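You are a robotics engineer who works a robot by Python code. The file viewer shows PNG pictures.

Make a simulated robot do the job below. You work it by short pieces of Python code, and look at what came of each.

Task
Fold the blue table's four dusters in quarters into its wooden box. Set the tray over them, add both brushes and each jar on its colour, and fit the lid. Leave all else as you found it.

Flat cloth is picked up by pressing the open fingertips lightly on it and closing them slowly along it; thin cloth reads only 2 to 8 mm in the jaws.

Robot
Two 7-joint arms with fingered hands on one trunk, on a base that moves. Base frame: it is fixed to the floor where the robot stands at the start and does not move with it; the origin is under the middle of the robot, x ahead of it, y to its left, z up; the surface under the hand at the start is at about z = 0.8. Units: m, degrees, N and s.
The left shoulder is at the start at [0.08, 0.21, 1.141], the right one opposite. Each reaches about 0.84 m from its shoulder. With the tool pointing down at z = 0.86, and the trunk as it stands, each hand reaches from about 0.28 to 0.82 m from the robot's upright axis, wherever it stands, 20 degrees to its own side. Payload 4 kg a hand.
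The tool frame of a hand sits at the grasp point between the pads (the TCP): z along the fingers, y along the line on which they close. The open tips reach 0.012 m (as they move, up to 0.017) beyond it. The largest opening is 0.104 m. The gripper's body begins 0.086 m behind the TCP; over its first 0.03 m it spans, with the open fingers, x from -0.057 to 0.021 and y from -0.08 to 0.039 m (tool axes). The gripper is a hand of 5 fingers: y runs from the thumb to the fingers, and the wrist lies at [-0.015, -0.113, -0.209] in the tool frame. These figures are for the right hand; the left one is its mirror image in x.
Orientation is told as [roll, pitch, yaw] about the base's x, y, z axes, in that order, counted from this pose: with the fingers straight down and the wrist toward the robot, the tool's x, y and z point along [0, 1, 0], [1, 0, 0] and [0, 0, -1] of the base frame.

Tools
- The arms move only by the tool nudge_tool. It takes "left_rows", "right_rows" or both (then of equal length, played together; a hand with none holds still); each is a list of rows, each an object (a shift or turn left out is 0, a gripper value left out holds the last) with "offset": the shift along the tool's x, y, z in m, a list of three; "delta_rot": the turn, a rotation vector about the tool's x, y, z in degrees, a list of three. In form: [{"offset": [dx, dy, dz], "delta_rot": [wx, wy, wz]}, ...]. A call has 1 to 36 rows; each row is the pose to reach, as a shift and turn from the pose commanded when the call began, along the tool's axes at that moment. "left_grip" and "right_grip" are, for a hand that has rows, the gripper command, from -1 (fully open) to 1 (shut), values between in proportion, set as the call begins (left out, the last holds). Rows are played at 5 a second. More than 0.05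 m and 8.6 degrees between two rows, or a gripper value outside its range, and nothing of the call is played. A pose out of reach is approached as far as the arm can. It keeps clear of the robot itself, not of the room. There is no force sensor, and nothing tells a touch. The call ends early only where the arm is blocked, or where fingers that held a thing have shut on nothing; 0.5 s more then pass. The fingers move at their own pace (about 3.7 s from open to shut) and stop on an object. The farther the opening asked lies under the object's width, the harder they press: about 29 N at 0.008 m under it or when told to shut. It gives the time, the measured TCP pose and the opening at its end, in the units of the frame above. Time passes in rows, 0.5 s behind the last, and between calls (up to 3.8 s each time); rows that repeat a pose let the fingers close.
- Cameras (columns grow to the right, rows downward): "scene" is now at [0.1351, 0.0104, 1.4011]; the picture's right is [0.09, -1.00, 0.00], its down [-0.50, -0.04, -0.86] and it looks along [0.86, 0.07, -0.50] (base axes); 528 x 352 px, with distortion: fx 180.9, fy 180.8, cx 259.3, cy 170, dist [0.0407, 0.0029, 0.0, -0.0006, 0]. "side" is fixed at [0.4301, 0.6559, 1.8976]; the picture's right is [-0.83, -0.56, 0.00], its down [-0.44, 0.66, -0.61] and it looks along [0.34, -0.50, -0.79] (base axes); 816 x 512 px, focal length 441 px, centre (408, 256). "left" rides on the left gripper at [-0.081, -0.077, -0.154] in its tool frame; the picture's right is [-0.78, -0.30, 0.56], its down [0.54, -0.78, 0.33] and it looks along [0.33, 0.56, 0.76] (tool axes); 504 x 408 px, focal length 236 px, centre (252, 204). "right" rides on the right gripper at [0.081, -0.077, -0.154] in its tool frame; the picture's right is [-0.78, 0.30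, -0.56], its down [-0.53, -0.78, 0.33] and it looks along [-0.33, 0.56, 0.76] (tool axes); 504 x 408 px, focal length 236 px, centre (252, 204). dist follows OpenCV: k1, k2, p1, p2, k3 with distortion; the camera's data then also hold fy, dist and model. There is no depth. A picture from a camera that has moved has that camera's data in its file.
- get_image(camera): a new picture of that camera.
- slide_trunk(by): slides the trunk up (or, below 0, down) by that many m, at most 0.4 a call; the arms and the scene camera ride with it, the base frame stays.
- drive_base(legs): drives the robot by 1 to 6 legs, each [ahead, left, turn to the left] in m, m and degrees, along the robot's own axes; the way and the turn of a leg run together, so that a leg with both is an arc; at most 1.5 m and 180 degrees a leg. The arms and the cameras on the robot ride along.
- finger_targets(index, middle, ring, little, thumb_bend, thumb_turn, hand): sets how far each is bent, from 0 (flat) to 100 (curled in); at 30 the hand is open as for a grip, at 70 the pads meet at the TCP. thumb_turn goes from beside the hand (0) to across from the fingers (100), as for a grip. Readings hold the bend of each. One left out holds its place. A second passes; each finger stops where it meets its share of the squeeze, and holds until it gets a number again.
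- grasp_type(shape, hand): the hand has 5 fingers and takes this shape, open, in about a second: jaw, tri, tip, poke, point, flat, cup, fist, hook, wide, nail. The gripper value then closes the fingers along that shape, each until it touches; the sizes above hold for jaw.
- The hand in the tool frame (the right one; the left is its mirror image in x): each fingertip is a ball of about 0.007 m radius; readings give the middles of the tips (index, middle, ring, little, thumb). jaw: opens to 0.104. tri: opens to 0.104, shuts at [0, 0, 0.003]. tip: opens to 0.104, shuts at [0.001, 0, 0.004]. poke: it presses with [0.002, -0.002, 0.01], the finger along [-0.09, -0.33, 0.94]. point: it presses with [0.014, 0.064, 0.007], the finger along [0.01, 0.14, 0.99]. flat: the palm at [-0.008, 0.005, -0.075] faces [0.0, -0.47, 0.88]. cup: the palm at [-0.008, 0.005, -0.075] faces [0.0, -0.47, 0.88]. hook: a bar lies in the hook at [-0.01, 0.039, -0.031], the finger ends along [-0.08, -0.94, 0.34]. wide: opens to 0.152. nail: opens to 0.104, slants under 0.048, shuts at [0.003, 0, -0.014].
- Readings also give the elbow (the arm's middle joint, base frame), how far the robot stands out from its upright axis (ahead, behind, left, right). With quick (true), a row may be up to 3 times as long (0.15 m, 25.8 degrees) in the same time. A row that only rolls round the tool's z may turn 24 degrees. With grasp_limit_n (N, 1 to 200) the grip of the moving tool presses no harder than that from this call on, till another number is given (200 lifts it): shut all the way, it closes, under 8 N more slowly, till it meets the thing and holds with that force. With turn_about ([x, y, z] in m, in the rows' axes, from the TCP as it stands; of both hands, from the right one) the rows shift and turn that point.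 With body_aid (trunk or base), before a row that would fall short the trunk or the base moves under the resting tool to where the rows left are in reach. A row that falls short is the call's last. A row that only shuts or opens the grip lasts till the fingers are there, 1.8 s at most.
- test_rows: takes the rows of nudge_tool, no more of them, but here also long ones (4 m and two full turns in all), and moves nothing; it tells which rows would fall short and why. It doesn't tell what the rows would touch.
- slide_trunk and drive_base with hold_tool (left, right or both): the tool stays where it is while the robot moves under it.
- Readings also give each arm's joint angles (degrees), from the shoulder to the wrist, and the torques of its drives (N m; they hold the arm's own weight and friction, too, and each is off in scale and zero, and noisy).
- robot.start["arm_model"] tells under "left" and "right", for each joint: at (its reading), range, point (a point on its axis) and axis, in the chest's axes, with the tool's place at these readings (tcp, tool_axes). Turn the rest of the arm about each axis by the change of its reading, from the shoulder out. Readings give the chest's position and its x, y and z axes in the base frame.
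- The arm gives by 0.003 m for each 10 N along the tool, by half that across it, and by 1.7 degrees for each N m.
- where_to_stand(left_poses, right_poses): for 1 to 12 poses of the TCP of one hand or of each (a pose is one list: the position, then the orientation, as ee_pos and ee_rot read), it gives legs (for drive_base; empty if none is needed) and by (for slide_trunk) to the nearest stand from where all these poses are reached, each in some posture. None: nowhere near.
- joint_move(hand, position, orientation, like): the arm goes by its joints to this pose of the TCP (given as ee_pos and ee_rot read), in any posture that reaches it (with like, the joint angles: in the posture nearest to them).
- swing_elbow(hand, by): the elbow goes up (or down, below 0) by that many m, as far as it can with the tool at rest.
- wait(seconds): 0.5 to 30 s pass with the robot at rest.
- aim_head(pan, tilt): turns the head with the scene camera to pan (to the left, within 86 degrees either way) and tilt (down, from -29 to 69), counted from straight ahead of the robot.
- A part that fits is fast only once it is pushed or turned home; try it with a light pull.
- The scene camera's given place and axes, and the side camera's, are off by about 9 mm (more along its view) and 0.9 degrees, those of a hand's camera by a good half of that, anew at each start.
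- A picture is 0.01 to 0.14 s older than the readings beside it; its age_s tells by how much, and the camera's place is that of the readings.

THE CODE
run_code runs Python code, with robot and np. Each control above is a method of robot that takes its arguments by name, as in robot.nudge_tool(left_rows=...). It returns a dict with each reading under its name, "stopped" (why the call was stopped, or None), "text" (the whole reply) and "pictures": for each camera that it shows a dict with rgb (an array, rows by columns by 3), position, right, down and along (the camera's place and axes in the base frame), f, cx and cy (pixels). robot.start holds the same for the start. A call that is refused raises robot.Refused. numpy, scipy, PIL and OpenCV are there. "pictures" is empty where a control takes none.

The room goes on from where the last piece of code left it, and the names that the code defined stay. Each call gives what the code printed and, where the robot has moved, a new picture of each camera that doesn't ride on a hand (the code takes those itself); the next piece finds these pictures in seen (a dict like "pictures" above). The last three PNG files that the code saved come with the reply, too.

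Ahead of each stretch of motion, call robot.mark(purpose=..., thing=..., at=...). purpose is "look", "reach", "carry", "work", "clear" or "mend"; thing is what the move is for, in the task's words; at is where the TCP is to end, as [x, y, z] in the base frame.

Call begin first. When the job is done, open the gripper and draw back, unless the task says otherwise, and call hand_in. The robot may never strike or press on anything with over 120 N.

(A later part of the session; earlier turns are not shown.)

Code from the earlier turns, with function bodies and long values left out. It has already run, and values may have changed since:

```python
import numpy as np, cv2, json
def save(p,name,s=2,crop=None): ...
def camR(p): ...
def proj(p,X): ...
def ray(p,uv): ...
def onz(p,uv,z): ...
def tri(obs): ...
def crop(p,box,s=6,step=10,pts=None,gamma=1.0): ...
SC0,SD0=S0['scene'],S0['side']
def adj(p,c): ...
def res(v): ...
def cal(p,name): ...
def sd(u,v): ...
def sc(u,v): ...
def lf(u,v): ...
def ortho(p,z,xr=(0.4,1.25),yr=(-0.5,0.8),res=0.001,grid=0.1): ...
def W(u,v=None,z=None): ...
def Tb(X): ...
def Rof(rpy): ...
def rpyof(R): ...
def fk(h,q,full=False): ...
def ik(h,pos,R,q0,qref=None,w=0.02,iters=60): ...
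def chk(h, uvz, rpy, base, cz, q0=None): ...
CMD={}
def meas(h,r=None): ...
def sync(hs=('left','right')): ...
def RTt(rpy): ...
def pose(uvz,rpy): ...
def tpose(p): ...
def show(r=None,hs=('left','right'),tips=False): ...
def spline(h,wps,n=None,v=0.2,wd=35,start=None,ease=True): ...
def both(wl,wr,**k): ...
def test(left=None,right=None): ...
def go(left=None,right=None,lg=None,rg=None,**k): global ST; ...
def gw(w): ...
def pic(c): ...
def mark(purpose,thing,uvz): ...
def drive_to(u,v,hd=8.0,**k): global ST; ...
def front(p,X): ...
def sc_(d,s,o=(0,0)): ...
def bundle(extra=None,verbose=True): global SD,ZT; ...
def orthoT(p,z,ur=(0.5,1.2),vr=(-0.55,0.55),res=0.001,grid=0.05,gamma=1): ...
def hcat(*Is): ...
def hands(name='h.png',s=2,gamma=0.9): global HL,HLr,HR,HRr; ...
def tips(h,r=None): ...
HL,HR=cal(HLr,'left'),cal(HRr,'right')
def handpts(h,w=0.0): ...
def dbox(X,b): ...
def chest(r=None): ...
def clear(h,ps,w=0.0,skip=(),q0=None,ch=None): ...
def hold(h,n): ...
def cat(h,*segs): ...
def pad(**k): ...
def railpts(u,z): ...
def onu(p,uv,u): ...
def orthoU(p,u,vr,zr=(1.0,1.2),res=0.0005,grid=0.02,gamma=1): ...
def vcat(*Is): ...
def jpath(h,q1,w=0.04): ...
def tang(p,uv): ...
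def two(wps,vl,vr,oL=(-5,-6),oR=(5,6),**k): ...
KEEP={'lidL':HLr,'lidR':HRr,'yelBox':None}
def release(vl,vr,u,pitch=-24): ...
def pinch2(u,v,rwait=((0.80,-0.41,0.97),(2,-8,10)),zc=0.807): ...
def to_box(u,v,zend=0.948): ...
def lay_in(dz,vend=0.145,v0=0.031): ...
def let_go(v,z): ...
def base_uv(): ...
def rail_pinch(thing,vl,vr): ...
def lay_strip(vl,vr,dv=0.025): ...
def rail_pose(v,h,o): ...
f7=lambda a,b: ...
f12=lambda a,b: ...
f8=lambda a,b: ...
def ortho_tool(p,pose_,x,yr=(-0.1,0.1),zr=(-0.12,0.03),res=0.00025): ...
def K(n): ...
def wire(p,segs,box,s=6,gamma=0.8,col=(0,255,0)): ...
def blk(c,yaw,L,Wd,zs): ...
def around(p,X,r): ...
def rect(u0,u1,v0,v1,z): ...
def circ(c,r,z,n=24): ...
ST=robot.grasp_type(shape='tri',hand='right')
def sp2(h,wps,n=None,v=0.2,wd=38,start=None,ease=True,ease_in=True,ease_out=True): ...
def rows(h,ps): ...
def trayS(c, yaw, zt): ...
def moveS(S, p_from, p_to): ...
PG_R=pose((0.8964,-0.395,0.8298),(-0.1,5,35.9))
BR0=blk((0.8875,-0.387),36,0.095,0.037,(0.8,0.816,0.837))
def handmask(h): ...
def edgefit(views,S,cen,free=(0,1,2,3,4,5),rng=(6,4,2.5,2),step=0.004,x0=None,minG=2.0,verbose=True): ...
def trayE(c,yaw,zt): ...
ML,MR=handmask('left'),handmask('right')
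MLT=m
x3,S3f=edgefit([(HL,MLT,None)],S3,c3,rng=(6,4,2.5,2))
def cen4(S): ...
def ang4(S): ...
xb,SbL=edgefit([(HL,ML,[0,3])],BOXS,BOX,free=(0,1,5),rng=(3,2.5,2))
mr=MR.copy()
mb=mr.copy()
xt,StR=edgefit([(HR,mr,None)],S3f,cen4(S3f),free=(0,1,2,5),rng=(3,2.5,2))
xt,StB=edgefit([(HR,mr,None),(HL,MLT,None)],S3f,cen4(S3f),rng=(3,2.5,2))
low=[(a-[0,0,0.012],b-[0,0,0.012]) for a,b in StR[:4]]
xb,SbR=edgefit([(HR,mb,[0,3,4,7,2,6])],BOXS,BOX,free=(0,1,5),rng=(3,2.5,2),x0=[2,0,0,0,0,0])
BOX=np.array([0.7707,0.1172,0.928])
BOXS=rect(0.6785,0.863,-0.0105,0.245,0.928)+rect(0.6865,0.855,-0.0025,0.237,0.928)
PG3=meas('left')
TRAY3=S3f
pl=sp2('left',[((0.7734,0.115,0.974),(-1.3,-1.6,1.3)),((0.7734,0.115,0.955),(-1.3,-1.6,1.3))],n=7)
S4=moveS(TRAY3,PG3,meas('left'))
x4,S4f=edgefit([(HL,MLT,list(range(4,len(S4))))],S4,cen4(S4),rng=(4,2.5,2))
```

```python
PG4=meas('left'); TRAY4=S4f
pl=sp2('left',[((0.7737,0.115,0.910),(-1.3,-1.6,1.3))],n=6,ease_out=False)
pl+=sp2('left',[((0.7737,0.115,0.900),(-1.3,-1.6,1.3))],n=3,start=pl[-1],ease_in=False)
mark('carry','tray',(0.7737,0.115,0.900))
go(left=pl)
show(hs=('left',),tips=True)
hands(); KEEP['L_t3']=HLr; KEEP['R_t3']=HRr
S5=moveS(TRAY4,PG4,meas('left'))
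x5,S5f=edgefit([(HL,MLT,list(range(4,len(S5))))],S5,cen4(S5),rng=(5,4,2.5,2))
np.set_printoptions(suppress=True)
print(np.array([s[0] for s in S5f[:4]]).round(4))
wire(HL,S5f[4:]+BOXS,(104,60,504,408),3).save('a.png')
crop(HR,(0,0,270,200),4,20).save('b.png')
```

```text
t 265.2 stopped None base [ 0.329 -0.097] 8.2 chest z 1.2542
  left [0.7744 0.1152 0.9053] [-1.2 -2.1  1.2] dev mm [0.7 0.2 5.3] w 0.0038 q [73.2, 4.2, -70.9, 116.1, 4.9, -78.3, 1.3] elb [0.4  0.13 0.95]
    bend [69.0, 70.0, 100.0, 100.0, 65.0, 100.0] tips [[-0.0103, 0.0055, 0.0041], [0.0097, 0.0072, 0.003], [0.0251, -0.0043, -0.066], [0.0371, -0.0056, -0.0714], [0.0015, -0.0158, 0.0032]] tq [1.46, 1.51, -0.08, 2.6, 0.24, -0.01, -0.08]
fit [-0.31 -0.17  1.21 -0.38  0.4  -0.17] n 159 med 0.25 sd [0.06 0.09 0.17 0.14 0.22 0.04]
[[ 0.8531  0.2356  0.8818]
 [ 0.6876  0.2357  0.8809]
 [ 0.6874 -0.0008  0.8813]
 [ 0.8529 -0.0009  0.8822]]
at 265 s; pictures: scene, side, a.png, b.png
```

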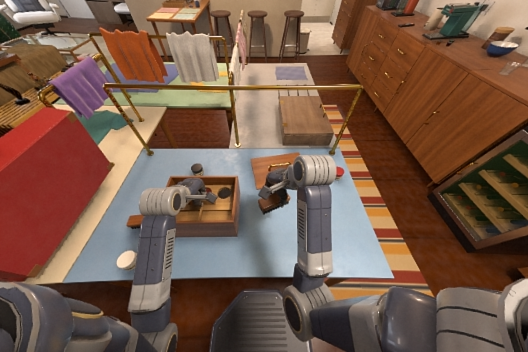

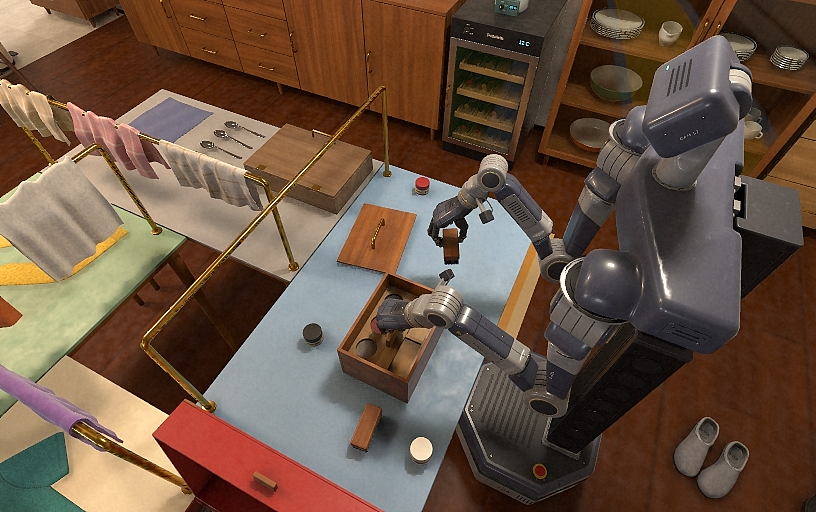

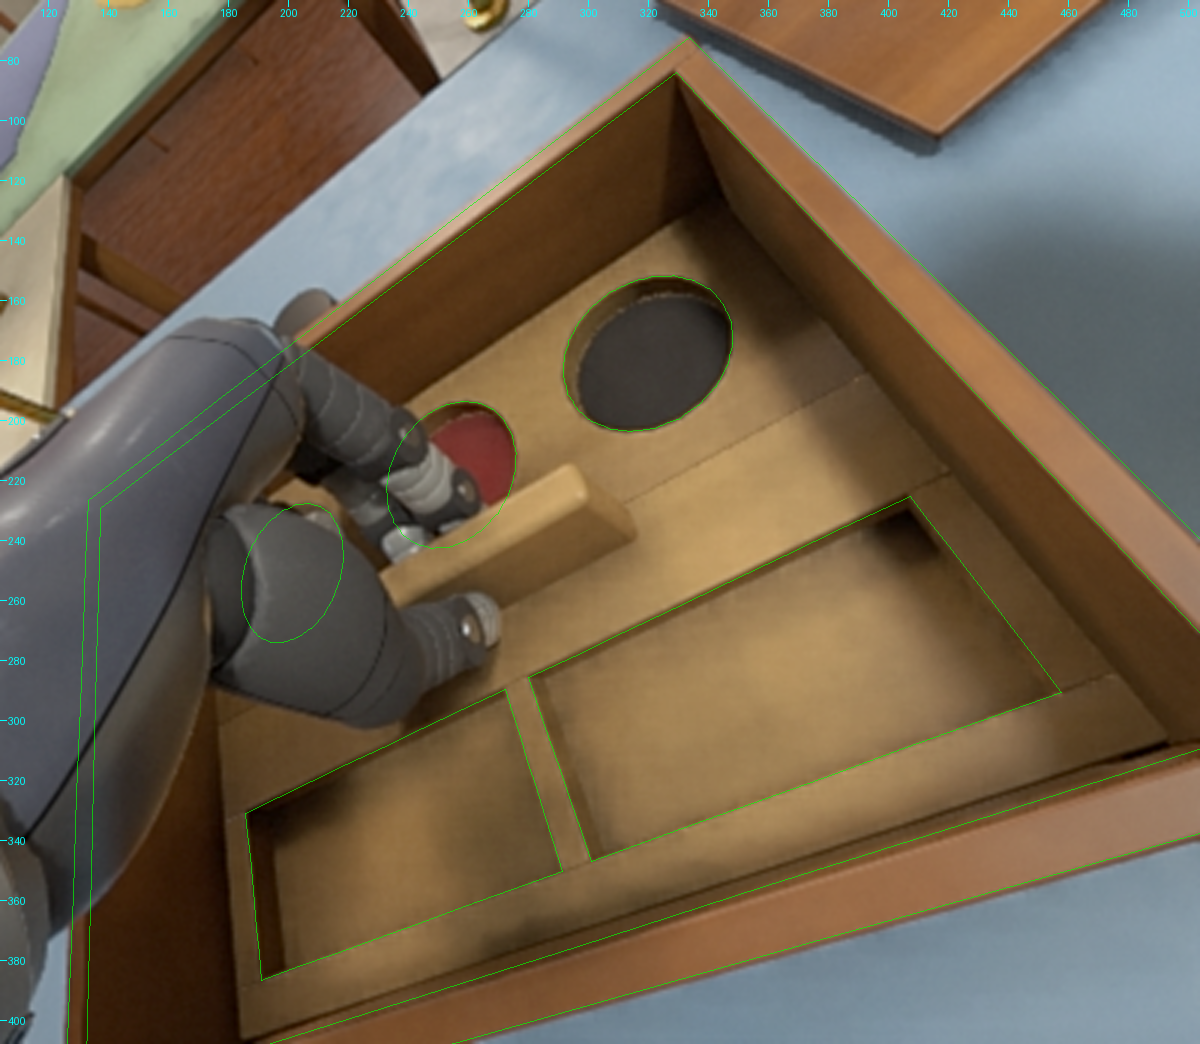

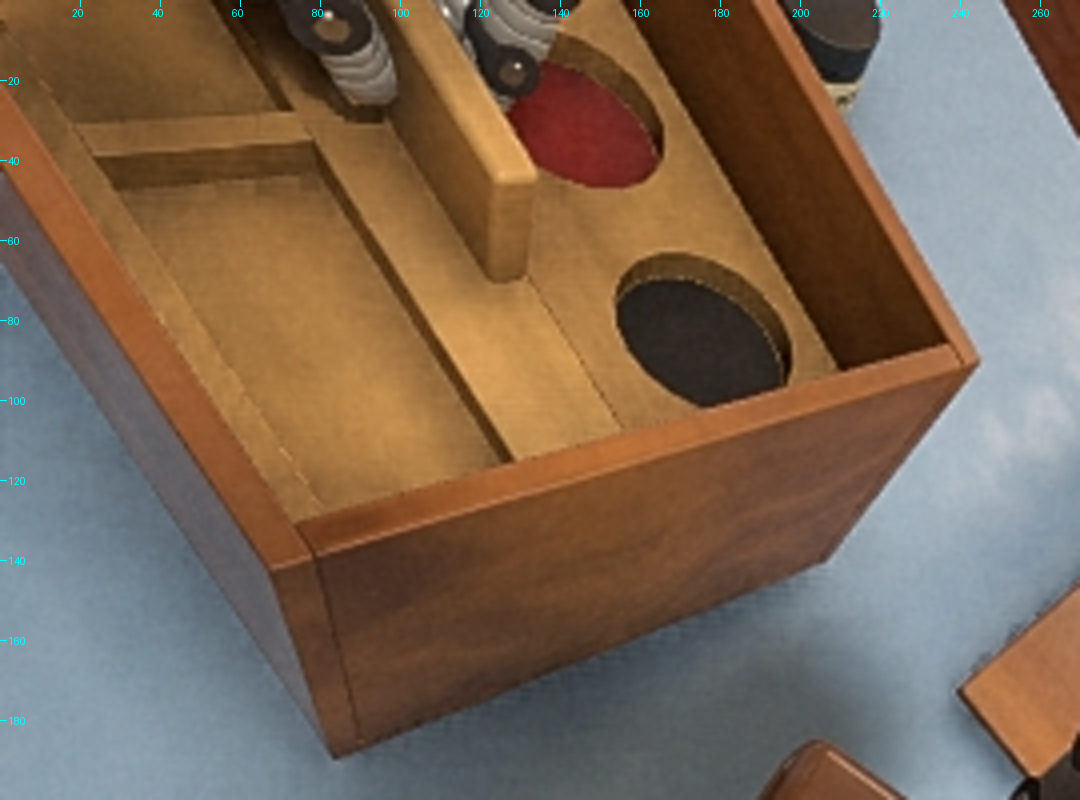

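```python
def digits(h,yi,ym,yt):
    """spheres (x,y,z,r,name) of the tri hand for tip y of index, middle (None: curled) and thumb"""
    def I(y,ys,vals): return np.array([np.interp(y,ys,[v[k] for v in vals]) for k in range(2)])
    ys=[0.007,0.028,0.044,0.058]; S=[]
    def chain(pts,rs,xs,name):
        for k in range(len(pts)-1):
            for t in np.linspace(0,1,5):
                p=np.array(pts[k])*(1-t)+np.array(pts[k+1])*t
                S.append((xs[k]*(1-t)+xs[k+1]*t,p[0],p[1],rs[k]*(1-t)+rs[k+1]*t,name))
    chain([(yi,0.004),I(yi,ys,[(0.014,-0.004),(0.033,-0.005),(0.0465,-0.006),(0.052,-0.006)]),I(yi,ys,[(0.026,-0.026),(0.040,-0.028),(0.046,-0.030),(0.045,-0.029)]),(0.028,-0.072)],[0.0073,0.0075,0.0085,0.011],[0.009,0.009,0.010,0.012],'index')
    if ym is None: chain([(-0.006,-0.062),(-0.004,-0.045),(0.020,-0.034),(0.033,-0.078)],[0.0073,0.0075,0.0085,0.011],[-0.008]*4,'middle')
    else: chain([(ym,0.004),I(ym,ys,[(0.019,-0.005),(0.039,-0.006),(0.054,-0.008),(0.065,-0.010)]),I(ym,ys,[(0.036,-0.027),(0.050,-0.031),(0.058,-0.035),(0.064,-0.037)]),(0.033,-0.078)],[0.0073,0.0075,0.0085,0.011],[-0.009,-0.009,-0.009,-0.008],'middle')
    yt_=-yt; ts=[0.008,0.030,0.046,0.059]
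    chain([(yt,0.003),I(yt_,ts,[(-0.02,-0.013),(-0.039,-0.015),(-0.051,-0.016),(-0.054,-0.016)]),I(yt_,ts,[(-0.032,-0.046),(-0.041,-0.048),(-0.046,-0.05),(-0.043,-0.051)]),(-0.030,-0.085)],[0.008,0.0085,0.011,0.016],[0,0,0,0],'thumb')
    chain([(-0.005,-0.064),(-0.004,-0.048),(0.020,-0.038),(0.031,-0.08)],[0.007,0.0075,0.0085,0.011],[-0.025,-0.026,-0.027,-0.027],'ring')
    chain([(-0.005,-0.07),(-0.004,-0.056),(0.016,-0.048),(0.026,-0.083)],[0.007,0.007,0.008,0.011],[-0.037,-0.04,-0.043,-0.046],'little')
    for x in(0,-0.035): S+=[(x,0.01,-0.09,0.021,'palm'),(x,-0.03,-0.112,0.022,'palm')]
    S+=[(-0.015,-0.058,-0.135,0.036,'wrist'),(-0.015,-0.085,-0.17,0.04,'wrist'),(-0.015,-0.113,-0.209,0.055,'wrist'),(0.081,-0.077,-0.16,0.026,'cam')]
    A=np.array([s[:4] for s in S],float)
    if h=='left': A[:,0]*=-1
    return A,[s[4] for s in S]
TC=np.array([0.7703,0.1174]); ZF=0.8715
IN={'near':((0.6785,-0.0105,0.8),(0.6865,0.245,0.928)),'far':((0.855,-0.0105,0.8),(0.863,0.245,0.928)),'rightW':((0.6785,-0.0105,0.8),(0.863,-0.0025,0.928)),'leftW':((0.6785,0.237,0.8),(0.863,0.245,0.928)),
    'fin':((TC[0]-0.006,TC[1]-0.05,0.87),(TC[0]+0.006,TC[1]+0.05,0.917)),'traytop':((0.687,0,0.86),(0.853,0.236,0.881)),'table':((0.548,-0.52,0.7),(1.16,0.52,0.8))}
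def dcyl(X,c,r,z0,z1):
    a=np.linalg.norm(X[:,:2]-c,axis=1)-r; b=np.maximum(z0-X[:,2],X[:,2]-z1)
    return np.where((a<0)&(b<0),np.maximum(a,b),np.hypot(np.maximum(a,0),np.maximum(b,0)))
def gaps(h,ps,dg,boxes={},cyls={},lim=0.015,out=True):
    A,N=digits(h,*dg); best={}
    if not isinstance(ps,list): ps=[ps]
    for p,R in ps:
        X=Tb(A[:,:3]@R.T+p)
        for n,b in {**IN,**boxes}.items():
            d=dbox(X,b)-A[:,3]; k=d.argmin()
            if d[k]<best.get(n,(9,))[0]: best[n]=(d[k],N[k])
        for n,c in cyls.items():
            d=dcyl(X,*c)-A[:,3]; k=d.argmin()
            if d[k]<best.get(n,(9,))[0]: best[n]=(d[k],N[k])
    if out: return ', '.join('%s %.1f(%s)'%(n,v[0]*1000,v[1]) for n,v in best.items() if v[0]<lim)
    return best
# brush in the right hand
mbr=np.zeros((408,504),bool); mbr[:,285:]=True; mbr[265:,222:]=True
BRn=moveS(BR0,PG_R,meas('right'))
wire(HR,BRn,(140,160,320,320),6).save('a.png')
def place_pose(Sobj_bottom_centre_tool,rpy,target):
    R=RTt(rpy); return (W(target)-R@Sobj_bottom_centre_tool,R)
bb=PG_R[1].T@(W([0.8875,-0.387,0.8])-PG_R[0]); print('brush bottom centre in tool',bb.round(4))
for pitch in (5,12,16,20):
    tilt=np.radians(pitch-5)
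    for du in (0.0,0.002):
        pp_=place_pose(bb,(0,pitch,0),(0.7223+du,0.0604,ZF+0.0175*np.sin(tilt)))
        print(pitch,du,Tb(pp_[0]).round(4),'| held:',gaps('right',pp_,(0.024,0.024,-0.0276)),'| open:',gaps('right',pp_,(0.031,0.031,-0.031)))
S=blk((0.735,0.36),8,0.095,0.037,(0.8,0.816,0.837)); X=(0.735,0.36,0.82)
ims=[orthoT(p,0.837,(0.66,0.82),(0.28,0.44),0.00035,0.02,0.8) for p in (cal(KEEP['L_pre'],'left'),cal(seen['side'],'side'),SD0 if 'dist' in SD0 or True else None,cal(KEEP['L232'],'left'))]
hcat(*ims).save('b.png')
```

```text
brush bottom centre in tool [0.0118 0.0001 0.0299]
5 0.0 [0.7248 0.0486 0.9013] | held: near -6.4(thumb), rightW 13.3(little), fin 1.5(index), traytop 6.9(index) | open: near -8.8(thumb), rightW 13.3(little), fin 1.3(index), traytop 6.3(index)
5 0.002 [0.7268 0.0486 0.9013] | held: near -4.4(thumb), rightW 13.3(little), fin 1.3(index), traytop 6.9(index) | open: near -6.8(thumb), rightW 13.3(little), fin 1.3(index), traytop 6.3(index)
12 0.0 [0.7284 0.0486 0.9029] | held: near 0.4(thumb), rightW 12.2(little), fin 0.8(index), traytop 5.7(index) | open: near -2.3(thumb), rightW 12.2(little), fin 0.8(index), traytop 4.2(index)
12 0.002 [0.7304 0.0486 0.9029] | held: near 2.4(thumb), rightW 12.2(little), fin 0.8(index), traytop 5.7(index) | open: near -0.3(thumb), rightW 12.2(little), fin 0.8(index), traytop 4.2(index)
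16 0.0 [0.7305 0.0486 0.9036] | held: near 4.0(thumb), rightW 11.1(little), fin 0.7(index), traytop 4.8(index) | open: near 1.4(thumb), rightW 11.1(little), fin 0.7(index), traytop 2.9(index)
16 0.002 [0.7325 0.0486 0.9036] | held: near 6.0(thumb), rightW 11.1(little), fin 0.7(index), traytop 4.8(index) | open: near 3.4(thumb), rightW 11.1(little), fin 0.8(index), traytop 2.9(index)
20 0.0 [0.7324 0.0486 0.9041] | held: near 8.0(thumb), rightW 9.8(little), fin 0.3(index), traytop 3.9(index) | open: near 5.8(thumb), rightW 9.8(little), fin 0.8(index), traytop 1.5(index)
20 0.002 [0.7344 0.0486 0.9041] | held: near 10.0(thumb), rightW 9.8(little), fin 0.7(index), traytop 3.9(index) | open: near 7.7(thumb), rightW 9.8(little), fin 1.3(index), traytop 1.5(index)
at 265 s; pictures: a.png, b.png
```

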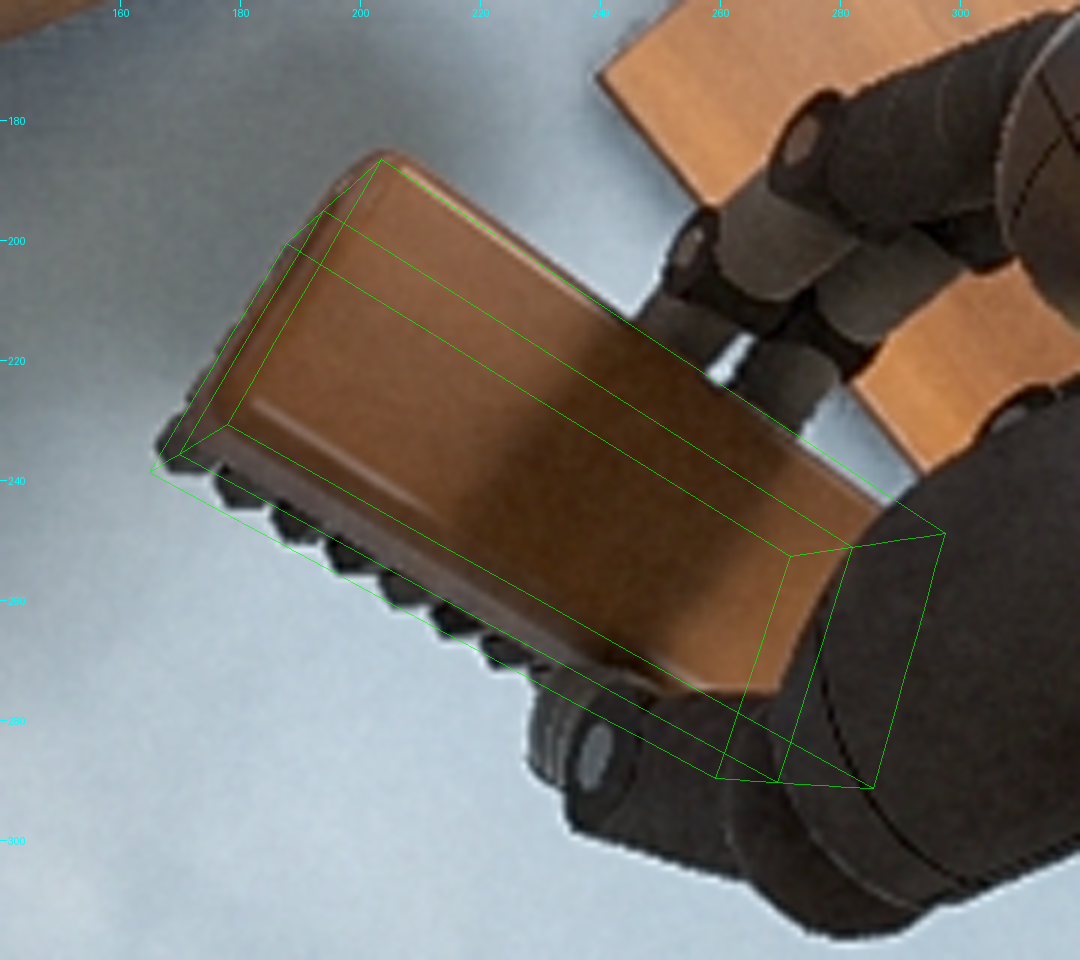

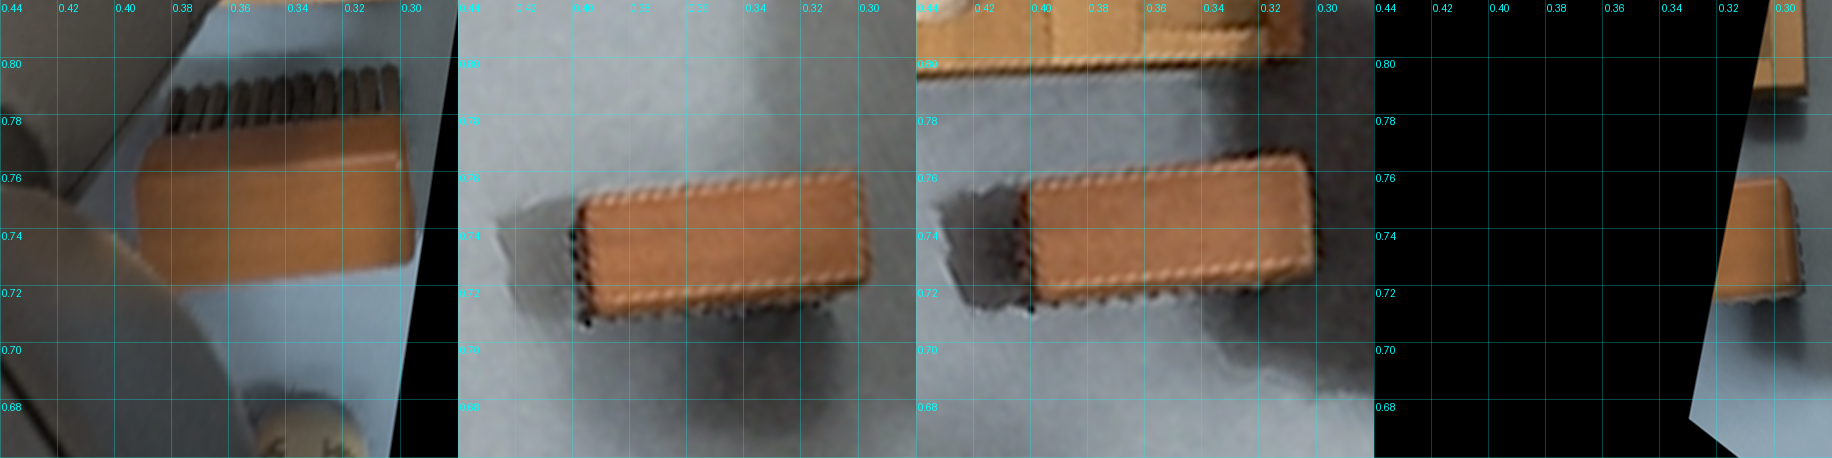

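```python
sync(['left']); a,b=tpose(CMD['left'])
CMD['left']=pose((0.7737,0.115,0.900),(-1.3,-1.6,1.3))
pl=[pose((0.7741,0.115,0.905),(-1.3,-1.8,1.3)),pose((0.7741,0.115,0.908),(-1.3,-1.8,1.3))]
pl+=sp2('left',[((0.772,0.125,0.965),(0,0,2)),((0.755,0.24,0.985),(0,3,4)),((0.739,0.345,0.95),(0,6,6)),((0.7365,0.359,0.885),(0,7,6.5))],start=pl[-1],n=19)
PP=place_pose(bb,(0,18,0),(0.7223,0.059,ZF+0.0175*np.sin(np.radians(13)))); tR=Tb(PP[0]); print(tR,gaps('right',PP,(0.024,0.024,-0.0276)))
pr=sp2('right',[((0.742,-0.125,0.978),(0,10,22))],n=7,ease_out=False)
pr+=sp2('right',[((0.735,0.01,0.985),(0,16,4)),((tR[0],tR[1],0.962),(0,18,0)),((tR[0],tR[1],0.925),(0,18,0))],start=pr[-1],n=14,ease_in=False)
print(len(pl),len(pr)); r=test(left=pl,right=pr)
print(gaps('left',pl[2:],(0.036,0.036,-0.036)),'|',gaps('right',pr,(0.024,0.024,-0.0276)))
clear('left',pl[6:],0.06); clear('right',pr[:14],0.036)
for p,q in zip(pl,pr):
    C=np.array([s[0] for s in moveS(BR0[:4],PG_R,q)])
    A,_=digits('left',0.036,0.036,-0.036); B,_=digits('right',0.024,0.024,-0.0276)
    XA=A[:,:3]@p[1].T+p[0]; XB=B[:,:3]@q[1].T+q[0]
    print(tpose(q)[0].round(3),'brush low',C[:,2].min().round(3),'v',C[:,1].min().round(3),C[:,1].max().round(3),'hands gap',(np.linalg.norm(XA[:,None]-XB[None],axis=2)-A[:,3,None]-B[None,:,3]).min().round(3))
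```

```text
[0.73145106 0.04724877 0.90388689] near 6.0(thumb), rightW 9.9(little), fin 1.8(index), traytop 4.4(index)
21 21
every row is in reach
left fingertips at the last pose, as now bent (base frame): [[0.687, 0.45, 0.879], [0.683, 0.469, 0.88], [0.677, 0.483, 0.95], [0.674, 0.495, 0.955], [0.665, 0.455, 0.883]]
right fingertips at the last pose, as now bent (base frame): [[0.738, 0.16, 0.913], [0.74, 0.142, 0.913], [0.738, 0.125, 0.988], [0.74, 0.113, 0.993], [0.691, 0.145, 0.93]]
 | near 10.0(thumb), fin 4.7(index)
left ikerr 0.000 q [81.0, 26.0, -45.0, 94.0, 31.0, -84.0, -23.0] {}
right ikerr 0.000 q [-77.0, 49.0, 48.0, 90.0, -45.0, -100.0, 10.0] {}
[ 0.745 -0.148  0.971] brush low 0.94 v -0.19 -0.089 hands gap 0.108
[ 0.744 -0.145  0.972] brush low 0.941 v -0.187 -0.085 hands gap 0.103
[ 0.744 -0.141  0.973] brush low 0.942 v -0.183 -0.081 hands gap 0.093
[ 0.743 -0.137  0.974] brush low 0.943 v -0.179 -0.077 hands gap 0.081
[ 0.743 -0.133  0.975] brush low 0.944 v -0.175 -0.073 hands gap 0.073
[ 0.742 -0.129  0.977] brush low 0.946 v -0.171 -0.069 hands gap 0.071
[ 0.742 -0.125  0.978] brush low 0.947 v -0.167 -0.065 hands gap 0.076
[ 0.741 -0.107  0.98 ] brush low 0.949 v -0.148 -0.047 hands gap 0.071
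[ 0.741 -0.089  0.982] brush low 0.951 v -0.13 -0.029 hands gap 0.072
[ 0.74  -0.072  0.983] brush low 0.952 v -0.112 -0.011 hands gap 0.075
[ 0.739 -0.055  0.984] brush low 0.952 v -0.095 0.006 hands gap 0.079
[ 0.738 -0.038  0.985] brush low 0.953 v -0.078 0.022 hands gap 0.08
[ 0.737 -0.023  0.985] brush low 0.953 v -0.061 0.038 hands gap 0.085
[ 0.736 -0.007  0.985] brush low 0.953 v -0.045 0.053 hands gap 0.092
[0.735 0.008 0.985] brush low 0.953 v -0.029 0.068 hands gap 0.098
[0.734 0.026 0.981] brush low 0.949 v -0.011 0.085 hands gap 0.097
[0.732 0.042 0.971] brush low 0.938 v 0.006 0.102 hands gap 0.09
[0.731 0.047 0.959] brush low 0.926 v 0.011 0.107 hands gap 0.092
[0.731 0.047 0.945] brush low 0.913 v 0.011 0.107 hands gap 0.097
[0.731 0.047 0.933] brush low 0.901 v 0.011 0.107 hands gap 0.1
[0.731 0.047 0.925] brush low 0.892 v 0.011 0.107 hands gap 0.101
at 265 s; pictures: scene, side
```

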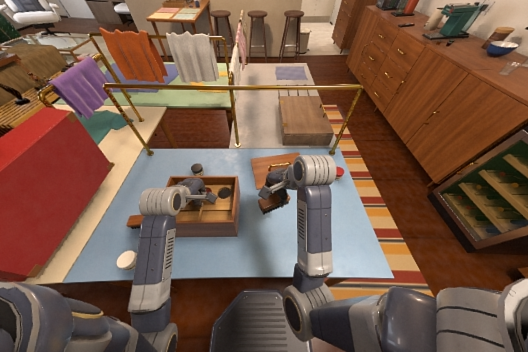

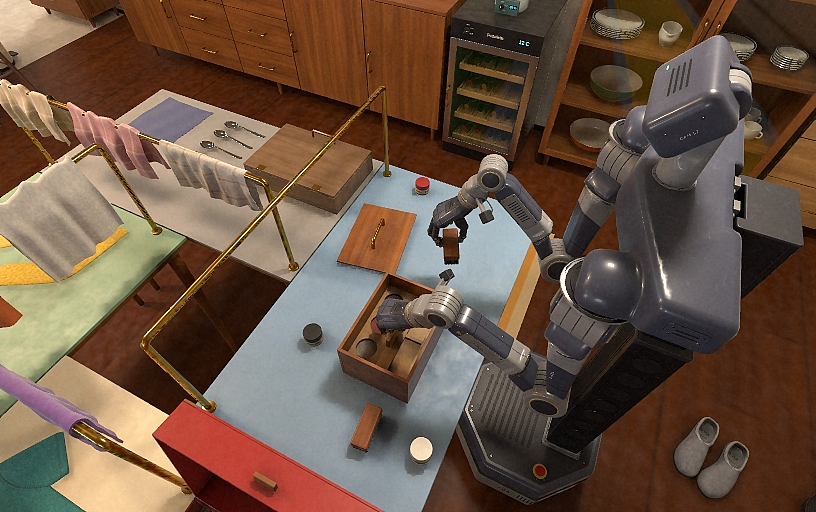

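```python
mark('clear','tray',(0.7741,0.115,0.908))
go(left=pl[:2],lg=gw(0.03))
print(ST['left_gripper_width'])
pl2=sp2('left',[((0.772,0.125,0.965),(0,0,2)),((0.755,0.24,0.985),(0,3,4)),((0.739,0.345,0.95),(0,6,6)),((0.7365,0.359,0.885),(0,7,6.5))],n=19)
mark('carry','right brush',tuple(tR))
go(left=pl2,right=pr[1:7:1][1:]+pr[7:],lg=gw(0.06))
show(tips=True)
hands(); KEEP['L_b1']=HLr; KEEP['R_b1']=HRr
TRAYB=trayE(TC,0,0.881)
wire(HL,blk((0.738,0.3455),6.5,0.095,0.037,(0.8,0.816,0.836)),(170,130,420,380),4).save('a.png')
wire(HR,TRAYB[4:]+BOXS+moveS(BR0,PG_R,meas('right')),(0,40,400,408),4).save('b.png')
```

```text
0.0178
t 271.1 stopped None base [ 0.329 -0.097] 8.2 chest z 1.2535
  left [0.7367 0.3594 0.8844] [0.  7.1 6.5] dev mm [ 0.2  0.4 -0.6] w 0.0595 q [85.1, 27.3, -51.4, 95.1, 33.4, -83.2, -20.6] elb [0.4  0.24 0.98]
    bend [47.0, 47.0, 95.0, 96.0, 47.0, 100.0] tips [[-0.009, 0.0374, 0.0042], [0.0093, 0.0371, 0.0046], [0.0254, -0.0072, -0.0553], [0.0371, -0.0081, -0.0616], [-0.0001, -0.0382, 0.0018]] tq [1.6, 8.84, 2.15, 6.42, 0.3, 0.75, 0.02]
  right [0.7317 0.0461 0.9246] [-0.  17.9  0.2] dev mm [ 0.3 -1.1 -0.4] w 0.0343 q [-71.7, 44.0, 34.8, 76.5, -36.2, -96.7, 31.8] elb [ 0.46 -0.12  1.03]
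    bend [57.0, 57.0, 100.0, 100.0, 55.0, 100.0] tips [[0.0101, 0.0244, 0.0043], [-0.0087, 0.0236, 0.0041], [-0.0252, -0.0037, -0.0664], [-0.0377, -0.0049, -0.0711], [0.0011, -0.0284, 0.0031]] tq [0.28, 12.09, -2.93, 4.66, -0.28, 0.38, -0.08]
at 271 s; pictures: scene, side, a.png, b.png
```

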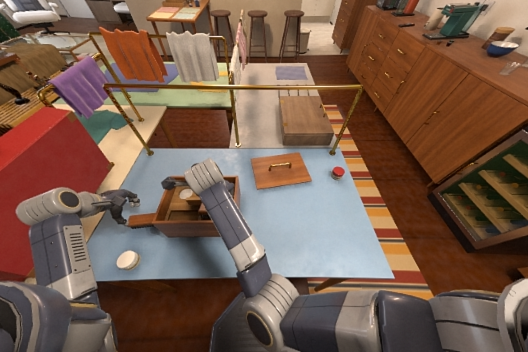

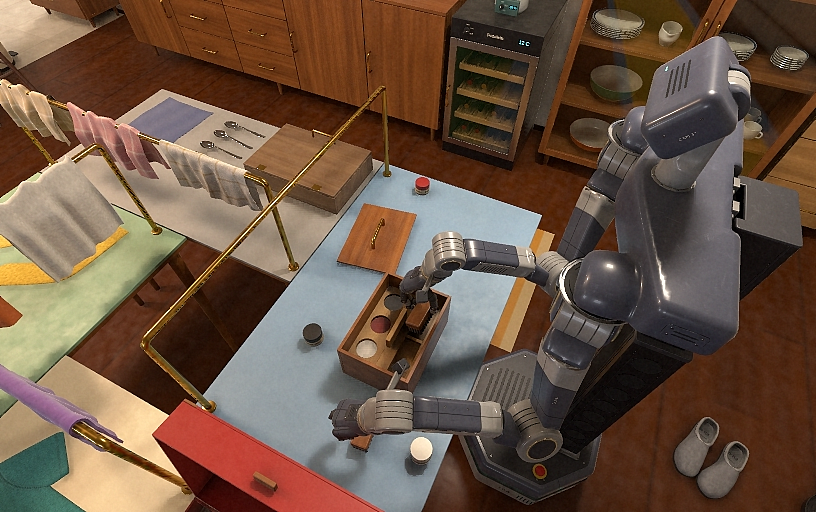

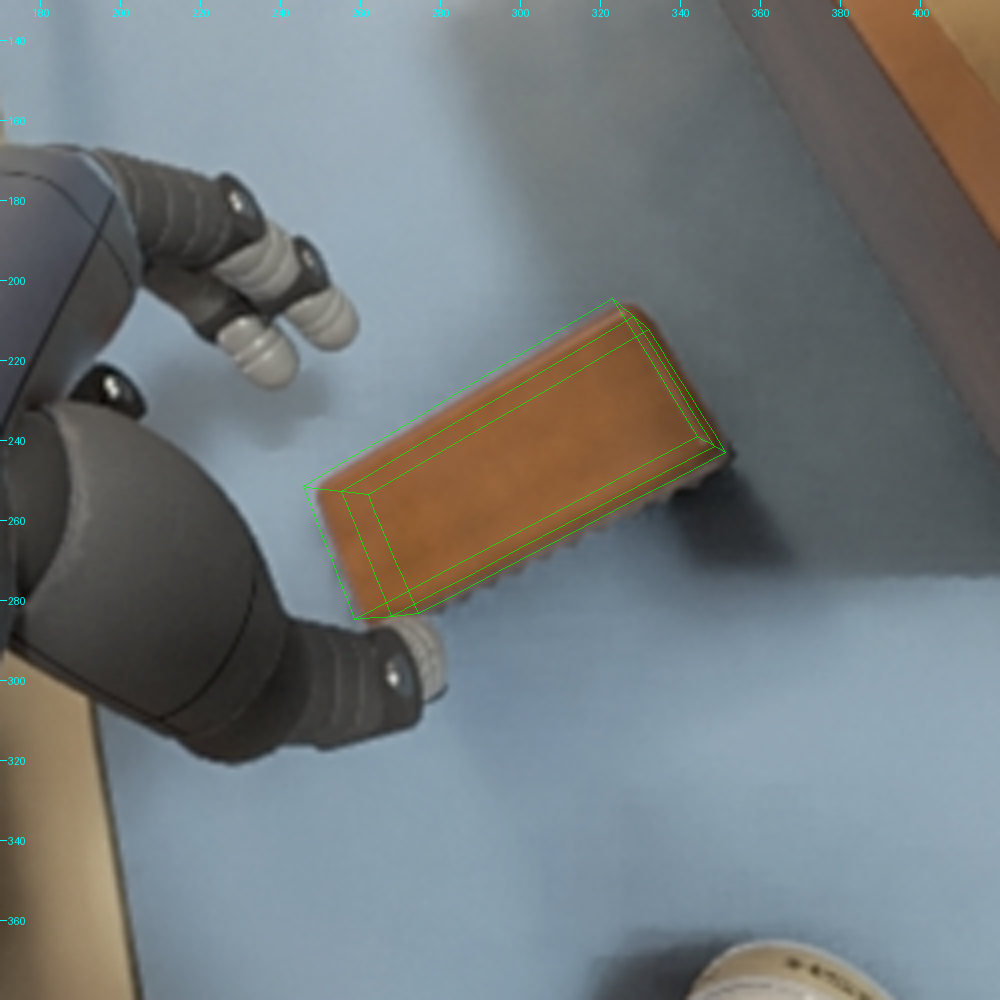

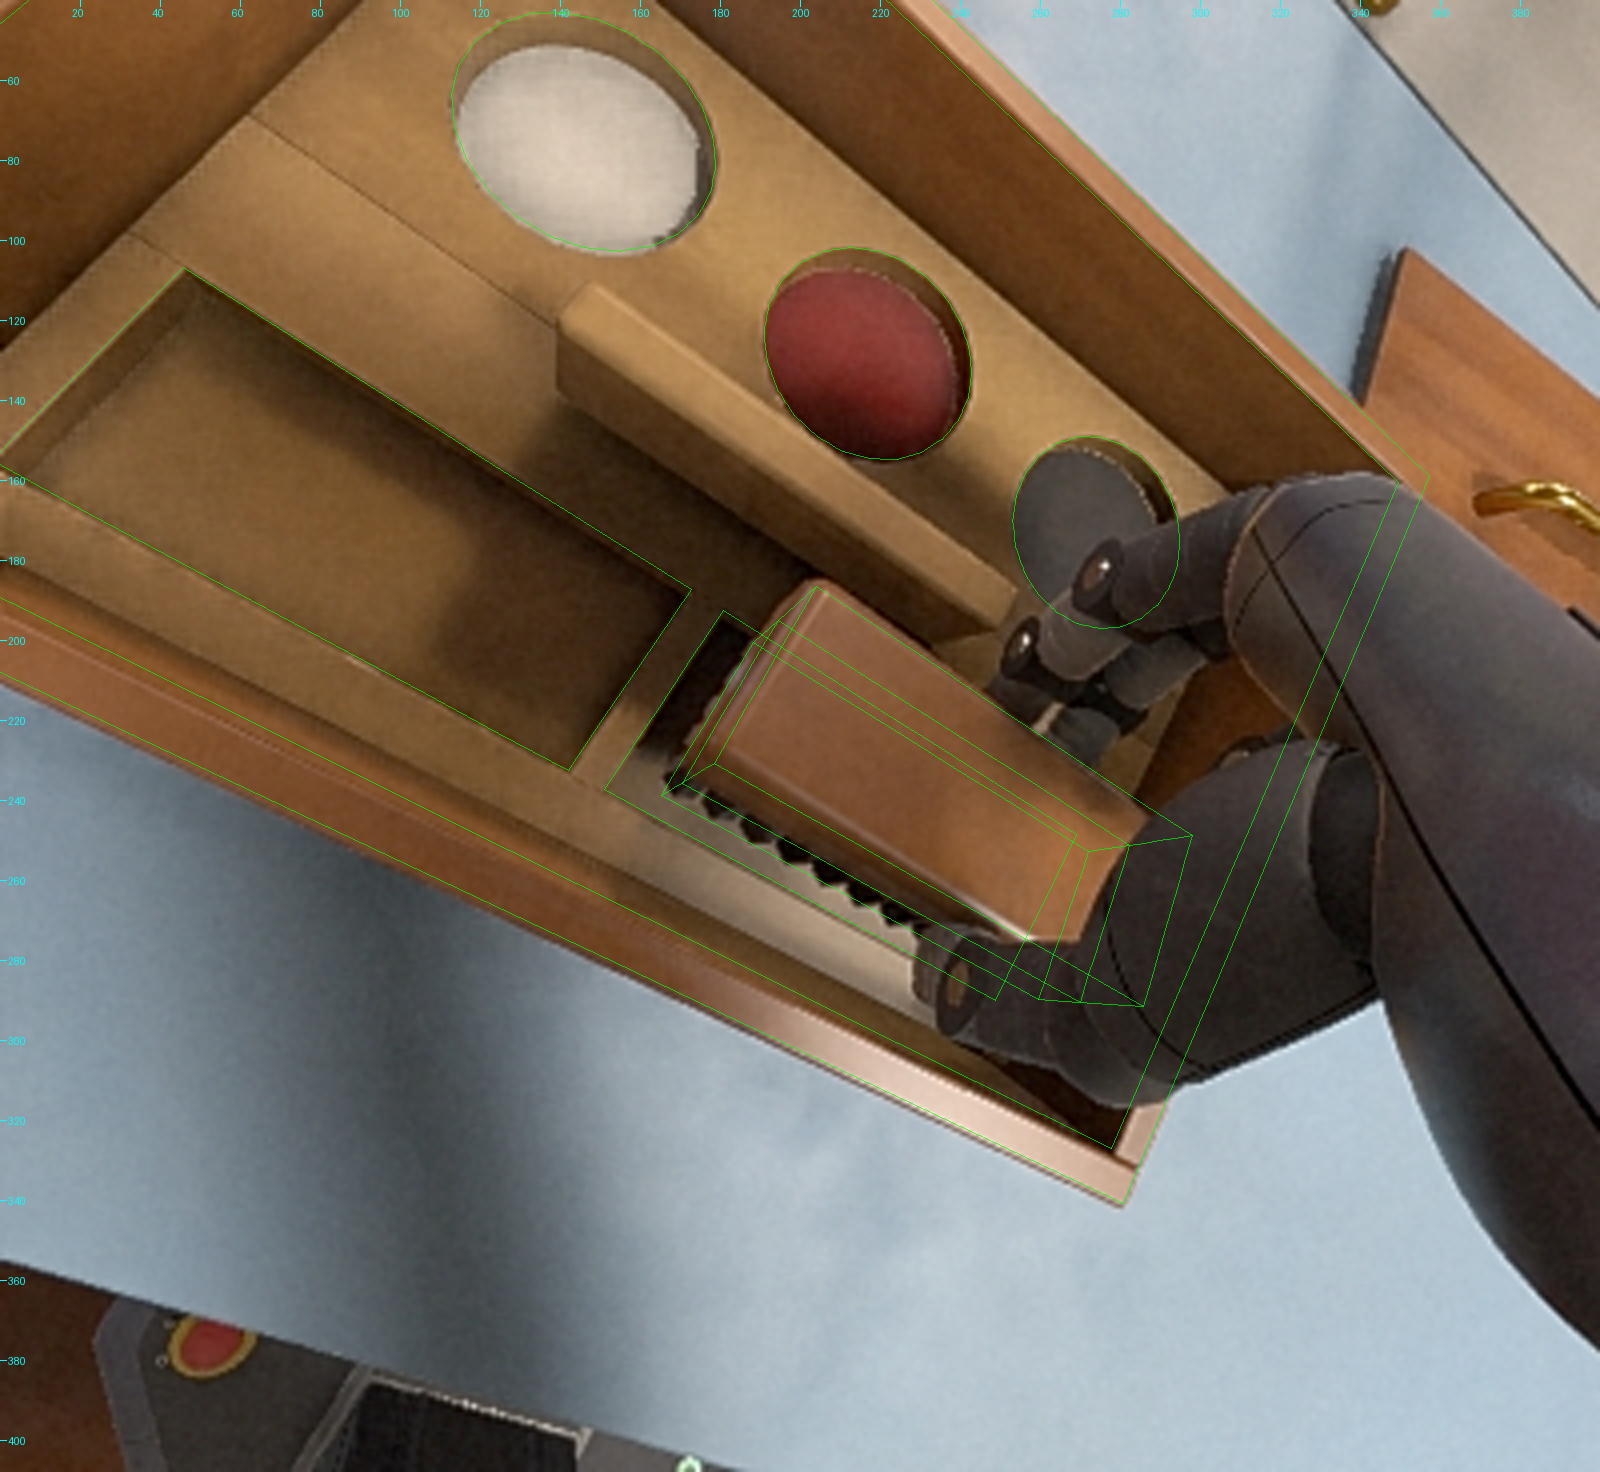

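```python
top=Tb(onz(HR,(45.7,107),0.881)); o,d=ray(HR,(47.5,118.5)); o=Tb(o); d=Tb(d); t=((top[:2]-o[:2])@d[:2])/(d[:2]@d[:2]); print('pocket corner',top.round(4),'floor',(o+t*d).round(4))
for z in(0.874,0.872,0.870): print(z,proj(HR,W([TC[0]+0.047+0.026*0.7,TC[1]+0.074+0.026*0.7,z])).round(1))
pr=sp2('right',[((tR[0],tR[1]+0.0005,0.9032),(0,18,0.3))],n=6)
pl=sp2('left',[((0.736,0.357,0.8295),(0,7,6.5))],n=6)
mark('carry','right brush',(tR[0],tR[1],0.9032))
go(left=pl,right=pr)
show(tips=True)
hands(); KEEP['L_b2']=HLr; KEEP['R_b2']=HRr
wire(HL,blk((0.7365,0.3435),6.5,0.095,0.037,(0.8,0.816,0.836)),(170,130,420,380),4).save('a.png')
wire(HR,TRAYB[4:]+moveS(BR0[:4],PG_R,meas('right')),(100,140,340,360),6,gamma=0.7).save('b.png')
```

```text
pocket corner [0.7447 0.2254 0.881 ] floor [0.7408 0.2268 0.8649]
0.874 [[140.7  48.9]]
0.872 [[140.6  50.3]]
0.87 [[140.6  51.8]]
t 273.4 stopped None base [ 0.329 -0.097] 8.2 chest z 1.2536
  left [0.7367 0.3566 0.8285] [0.  7.1 6.5] dev mm [ 0.7 -0.4 -1. ] w 0.0595 q [87.0, 22.2, -54.1, 88.9, 30.7, -74.4, -25.3] elb [0.4  0.21 0.97]
    bend [47.0, 47.0, 95.0, 96.0, 47.0, 100.0] tips [[-0.009, 0.0374, 0.0042], [0.0093, 0.0371, 0.0046], [0.0254, -0.0072, -0.0553], [0.0371, -0.0081, -0.0616], [-0.0001, -0.0382, 0.0018]] tq [1.26, 8.58, 1.95, 6.66, 0.28, 0.82, 0.02]
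  right [0.7316 0.0485 0.9082] [ 0.2 17.6  0.3] dev mm [0.1 0.7 5. ] w 0.0357 q [-71.8, 42.6, 35.0, 75.0, -35.3, -93.9, 33.2] elb [ 0.46 -0.12  1.02]
    bend [59.0, 60.0, 100.0, 100.0, 55.0, 100.0] tips [[0.0086, 0.0221, 0.0039], [-0.0094, 0.0209, 0.0031], [-0.0252, -0.0037, -0.0664], [-0.0377, -0.0049, -0.0711], [0.0007, -0.0311, 0.0026]] tq [1.22, 7.3, -1.08, 1.63, -0.59, 0.1, -0.13]
at 273 s; pictures: scene, side, a.png, b.png
```

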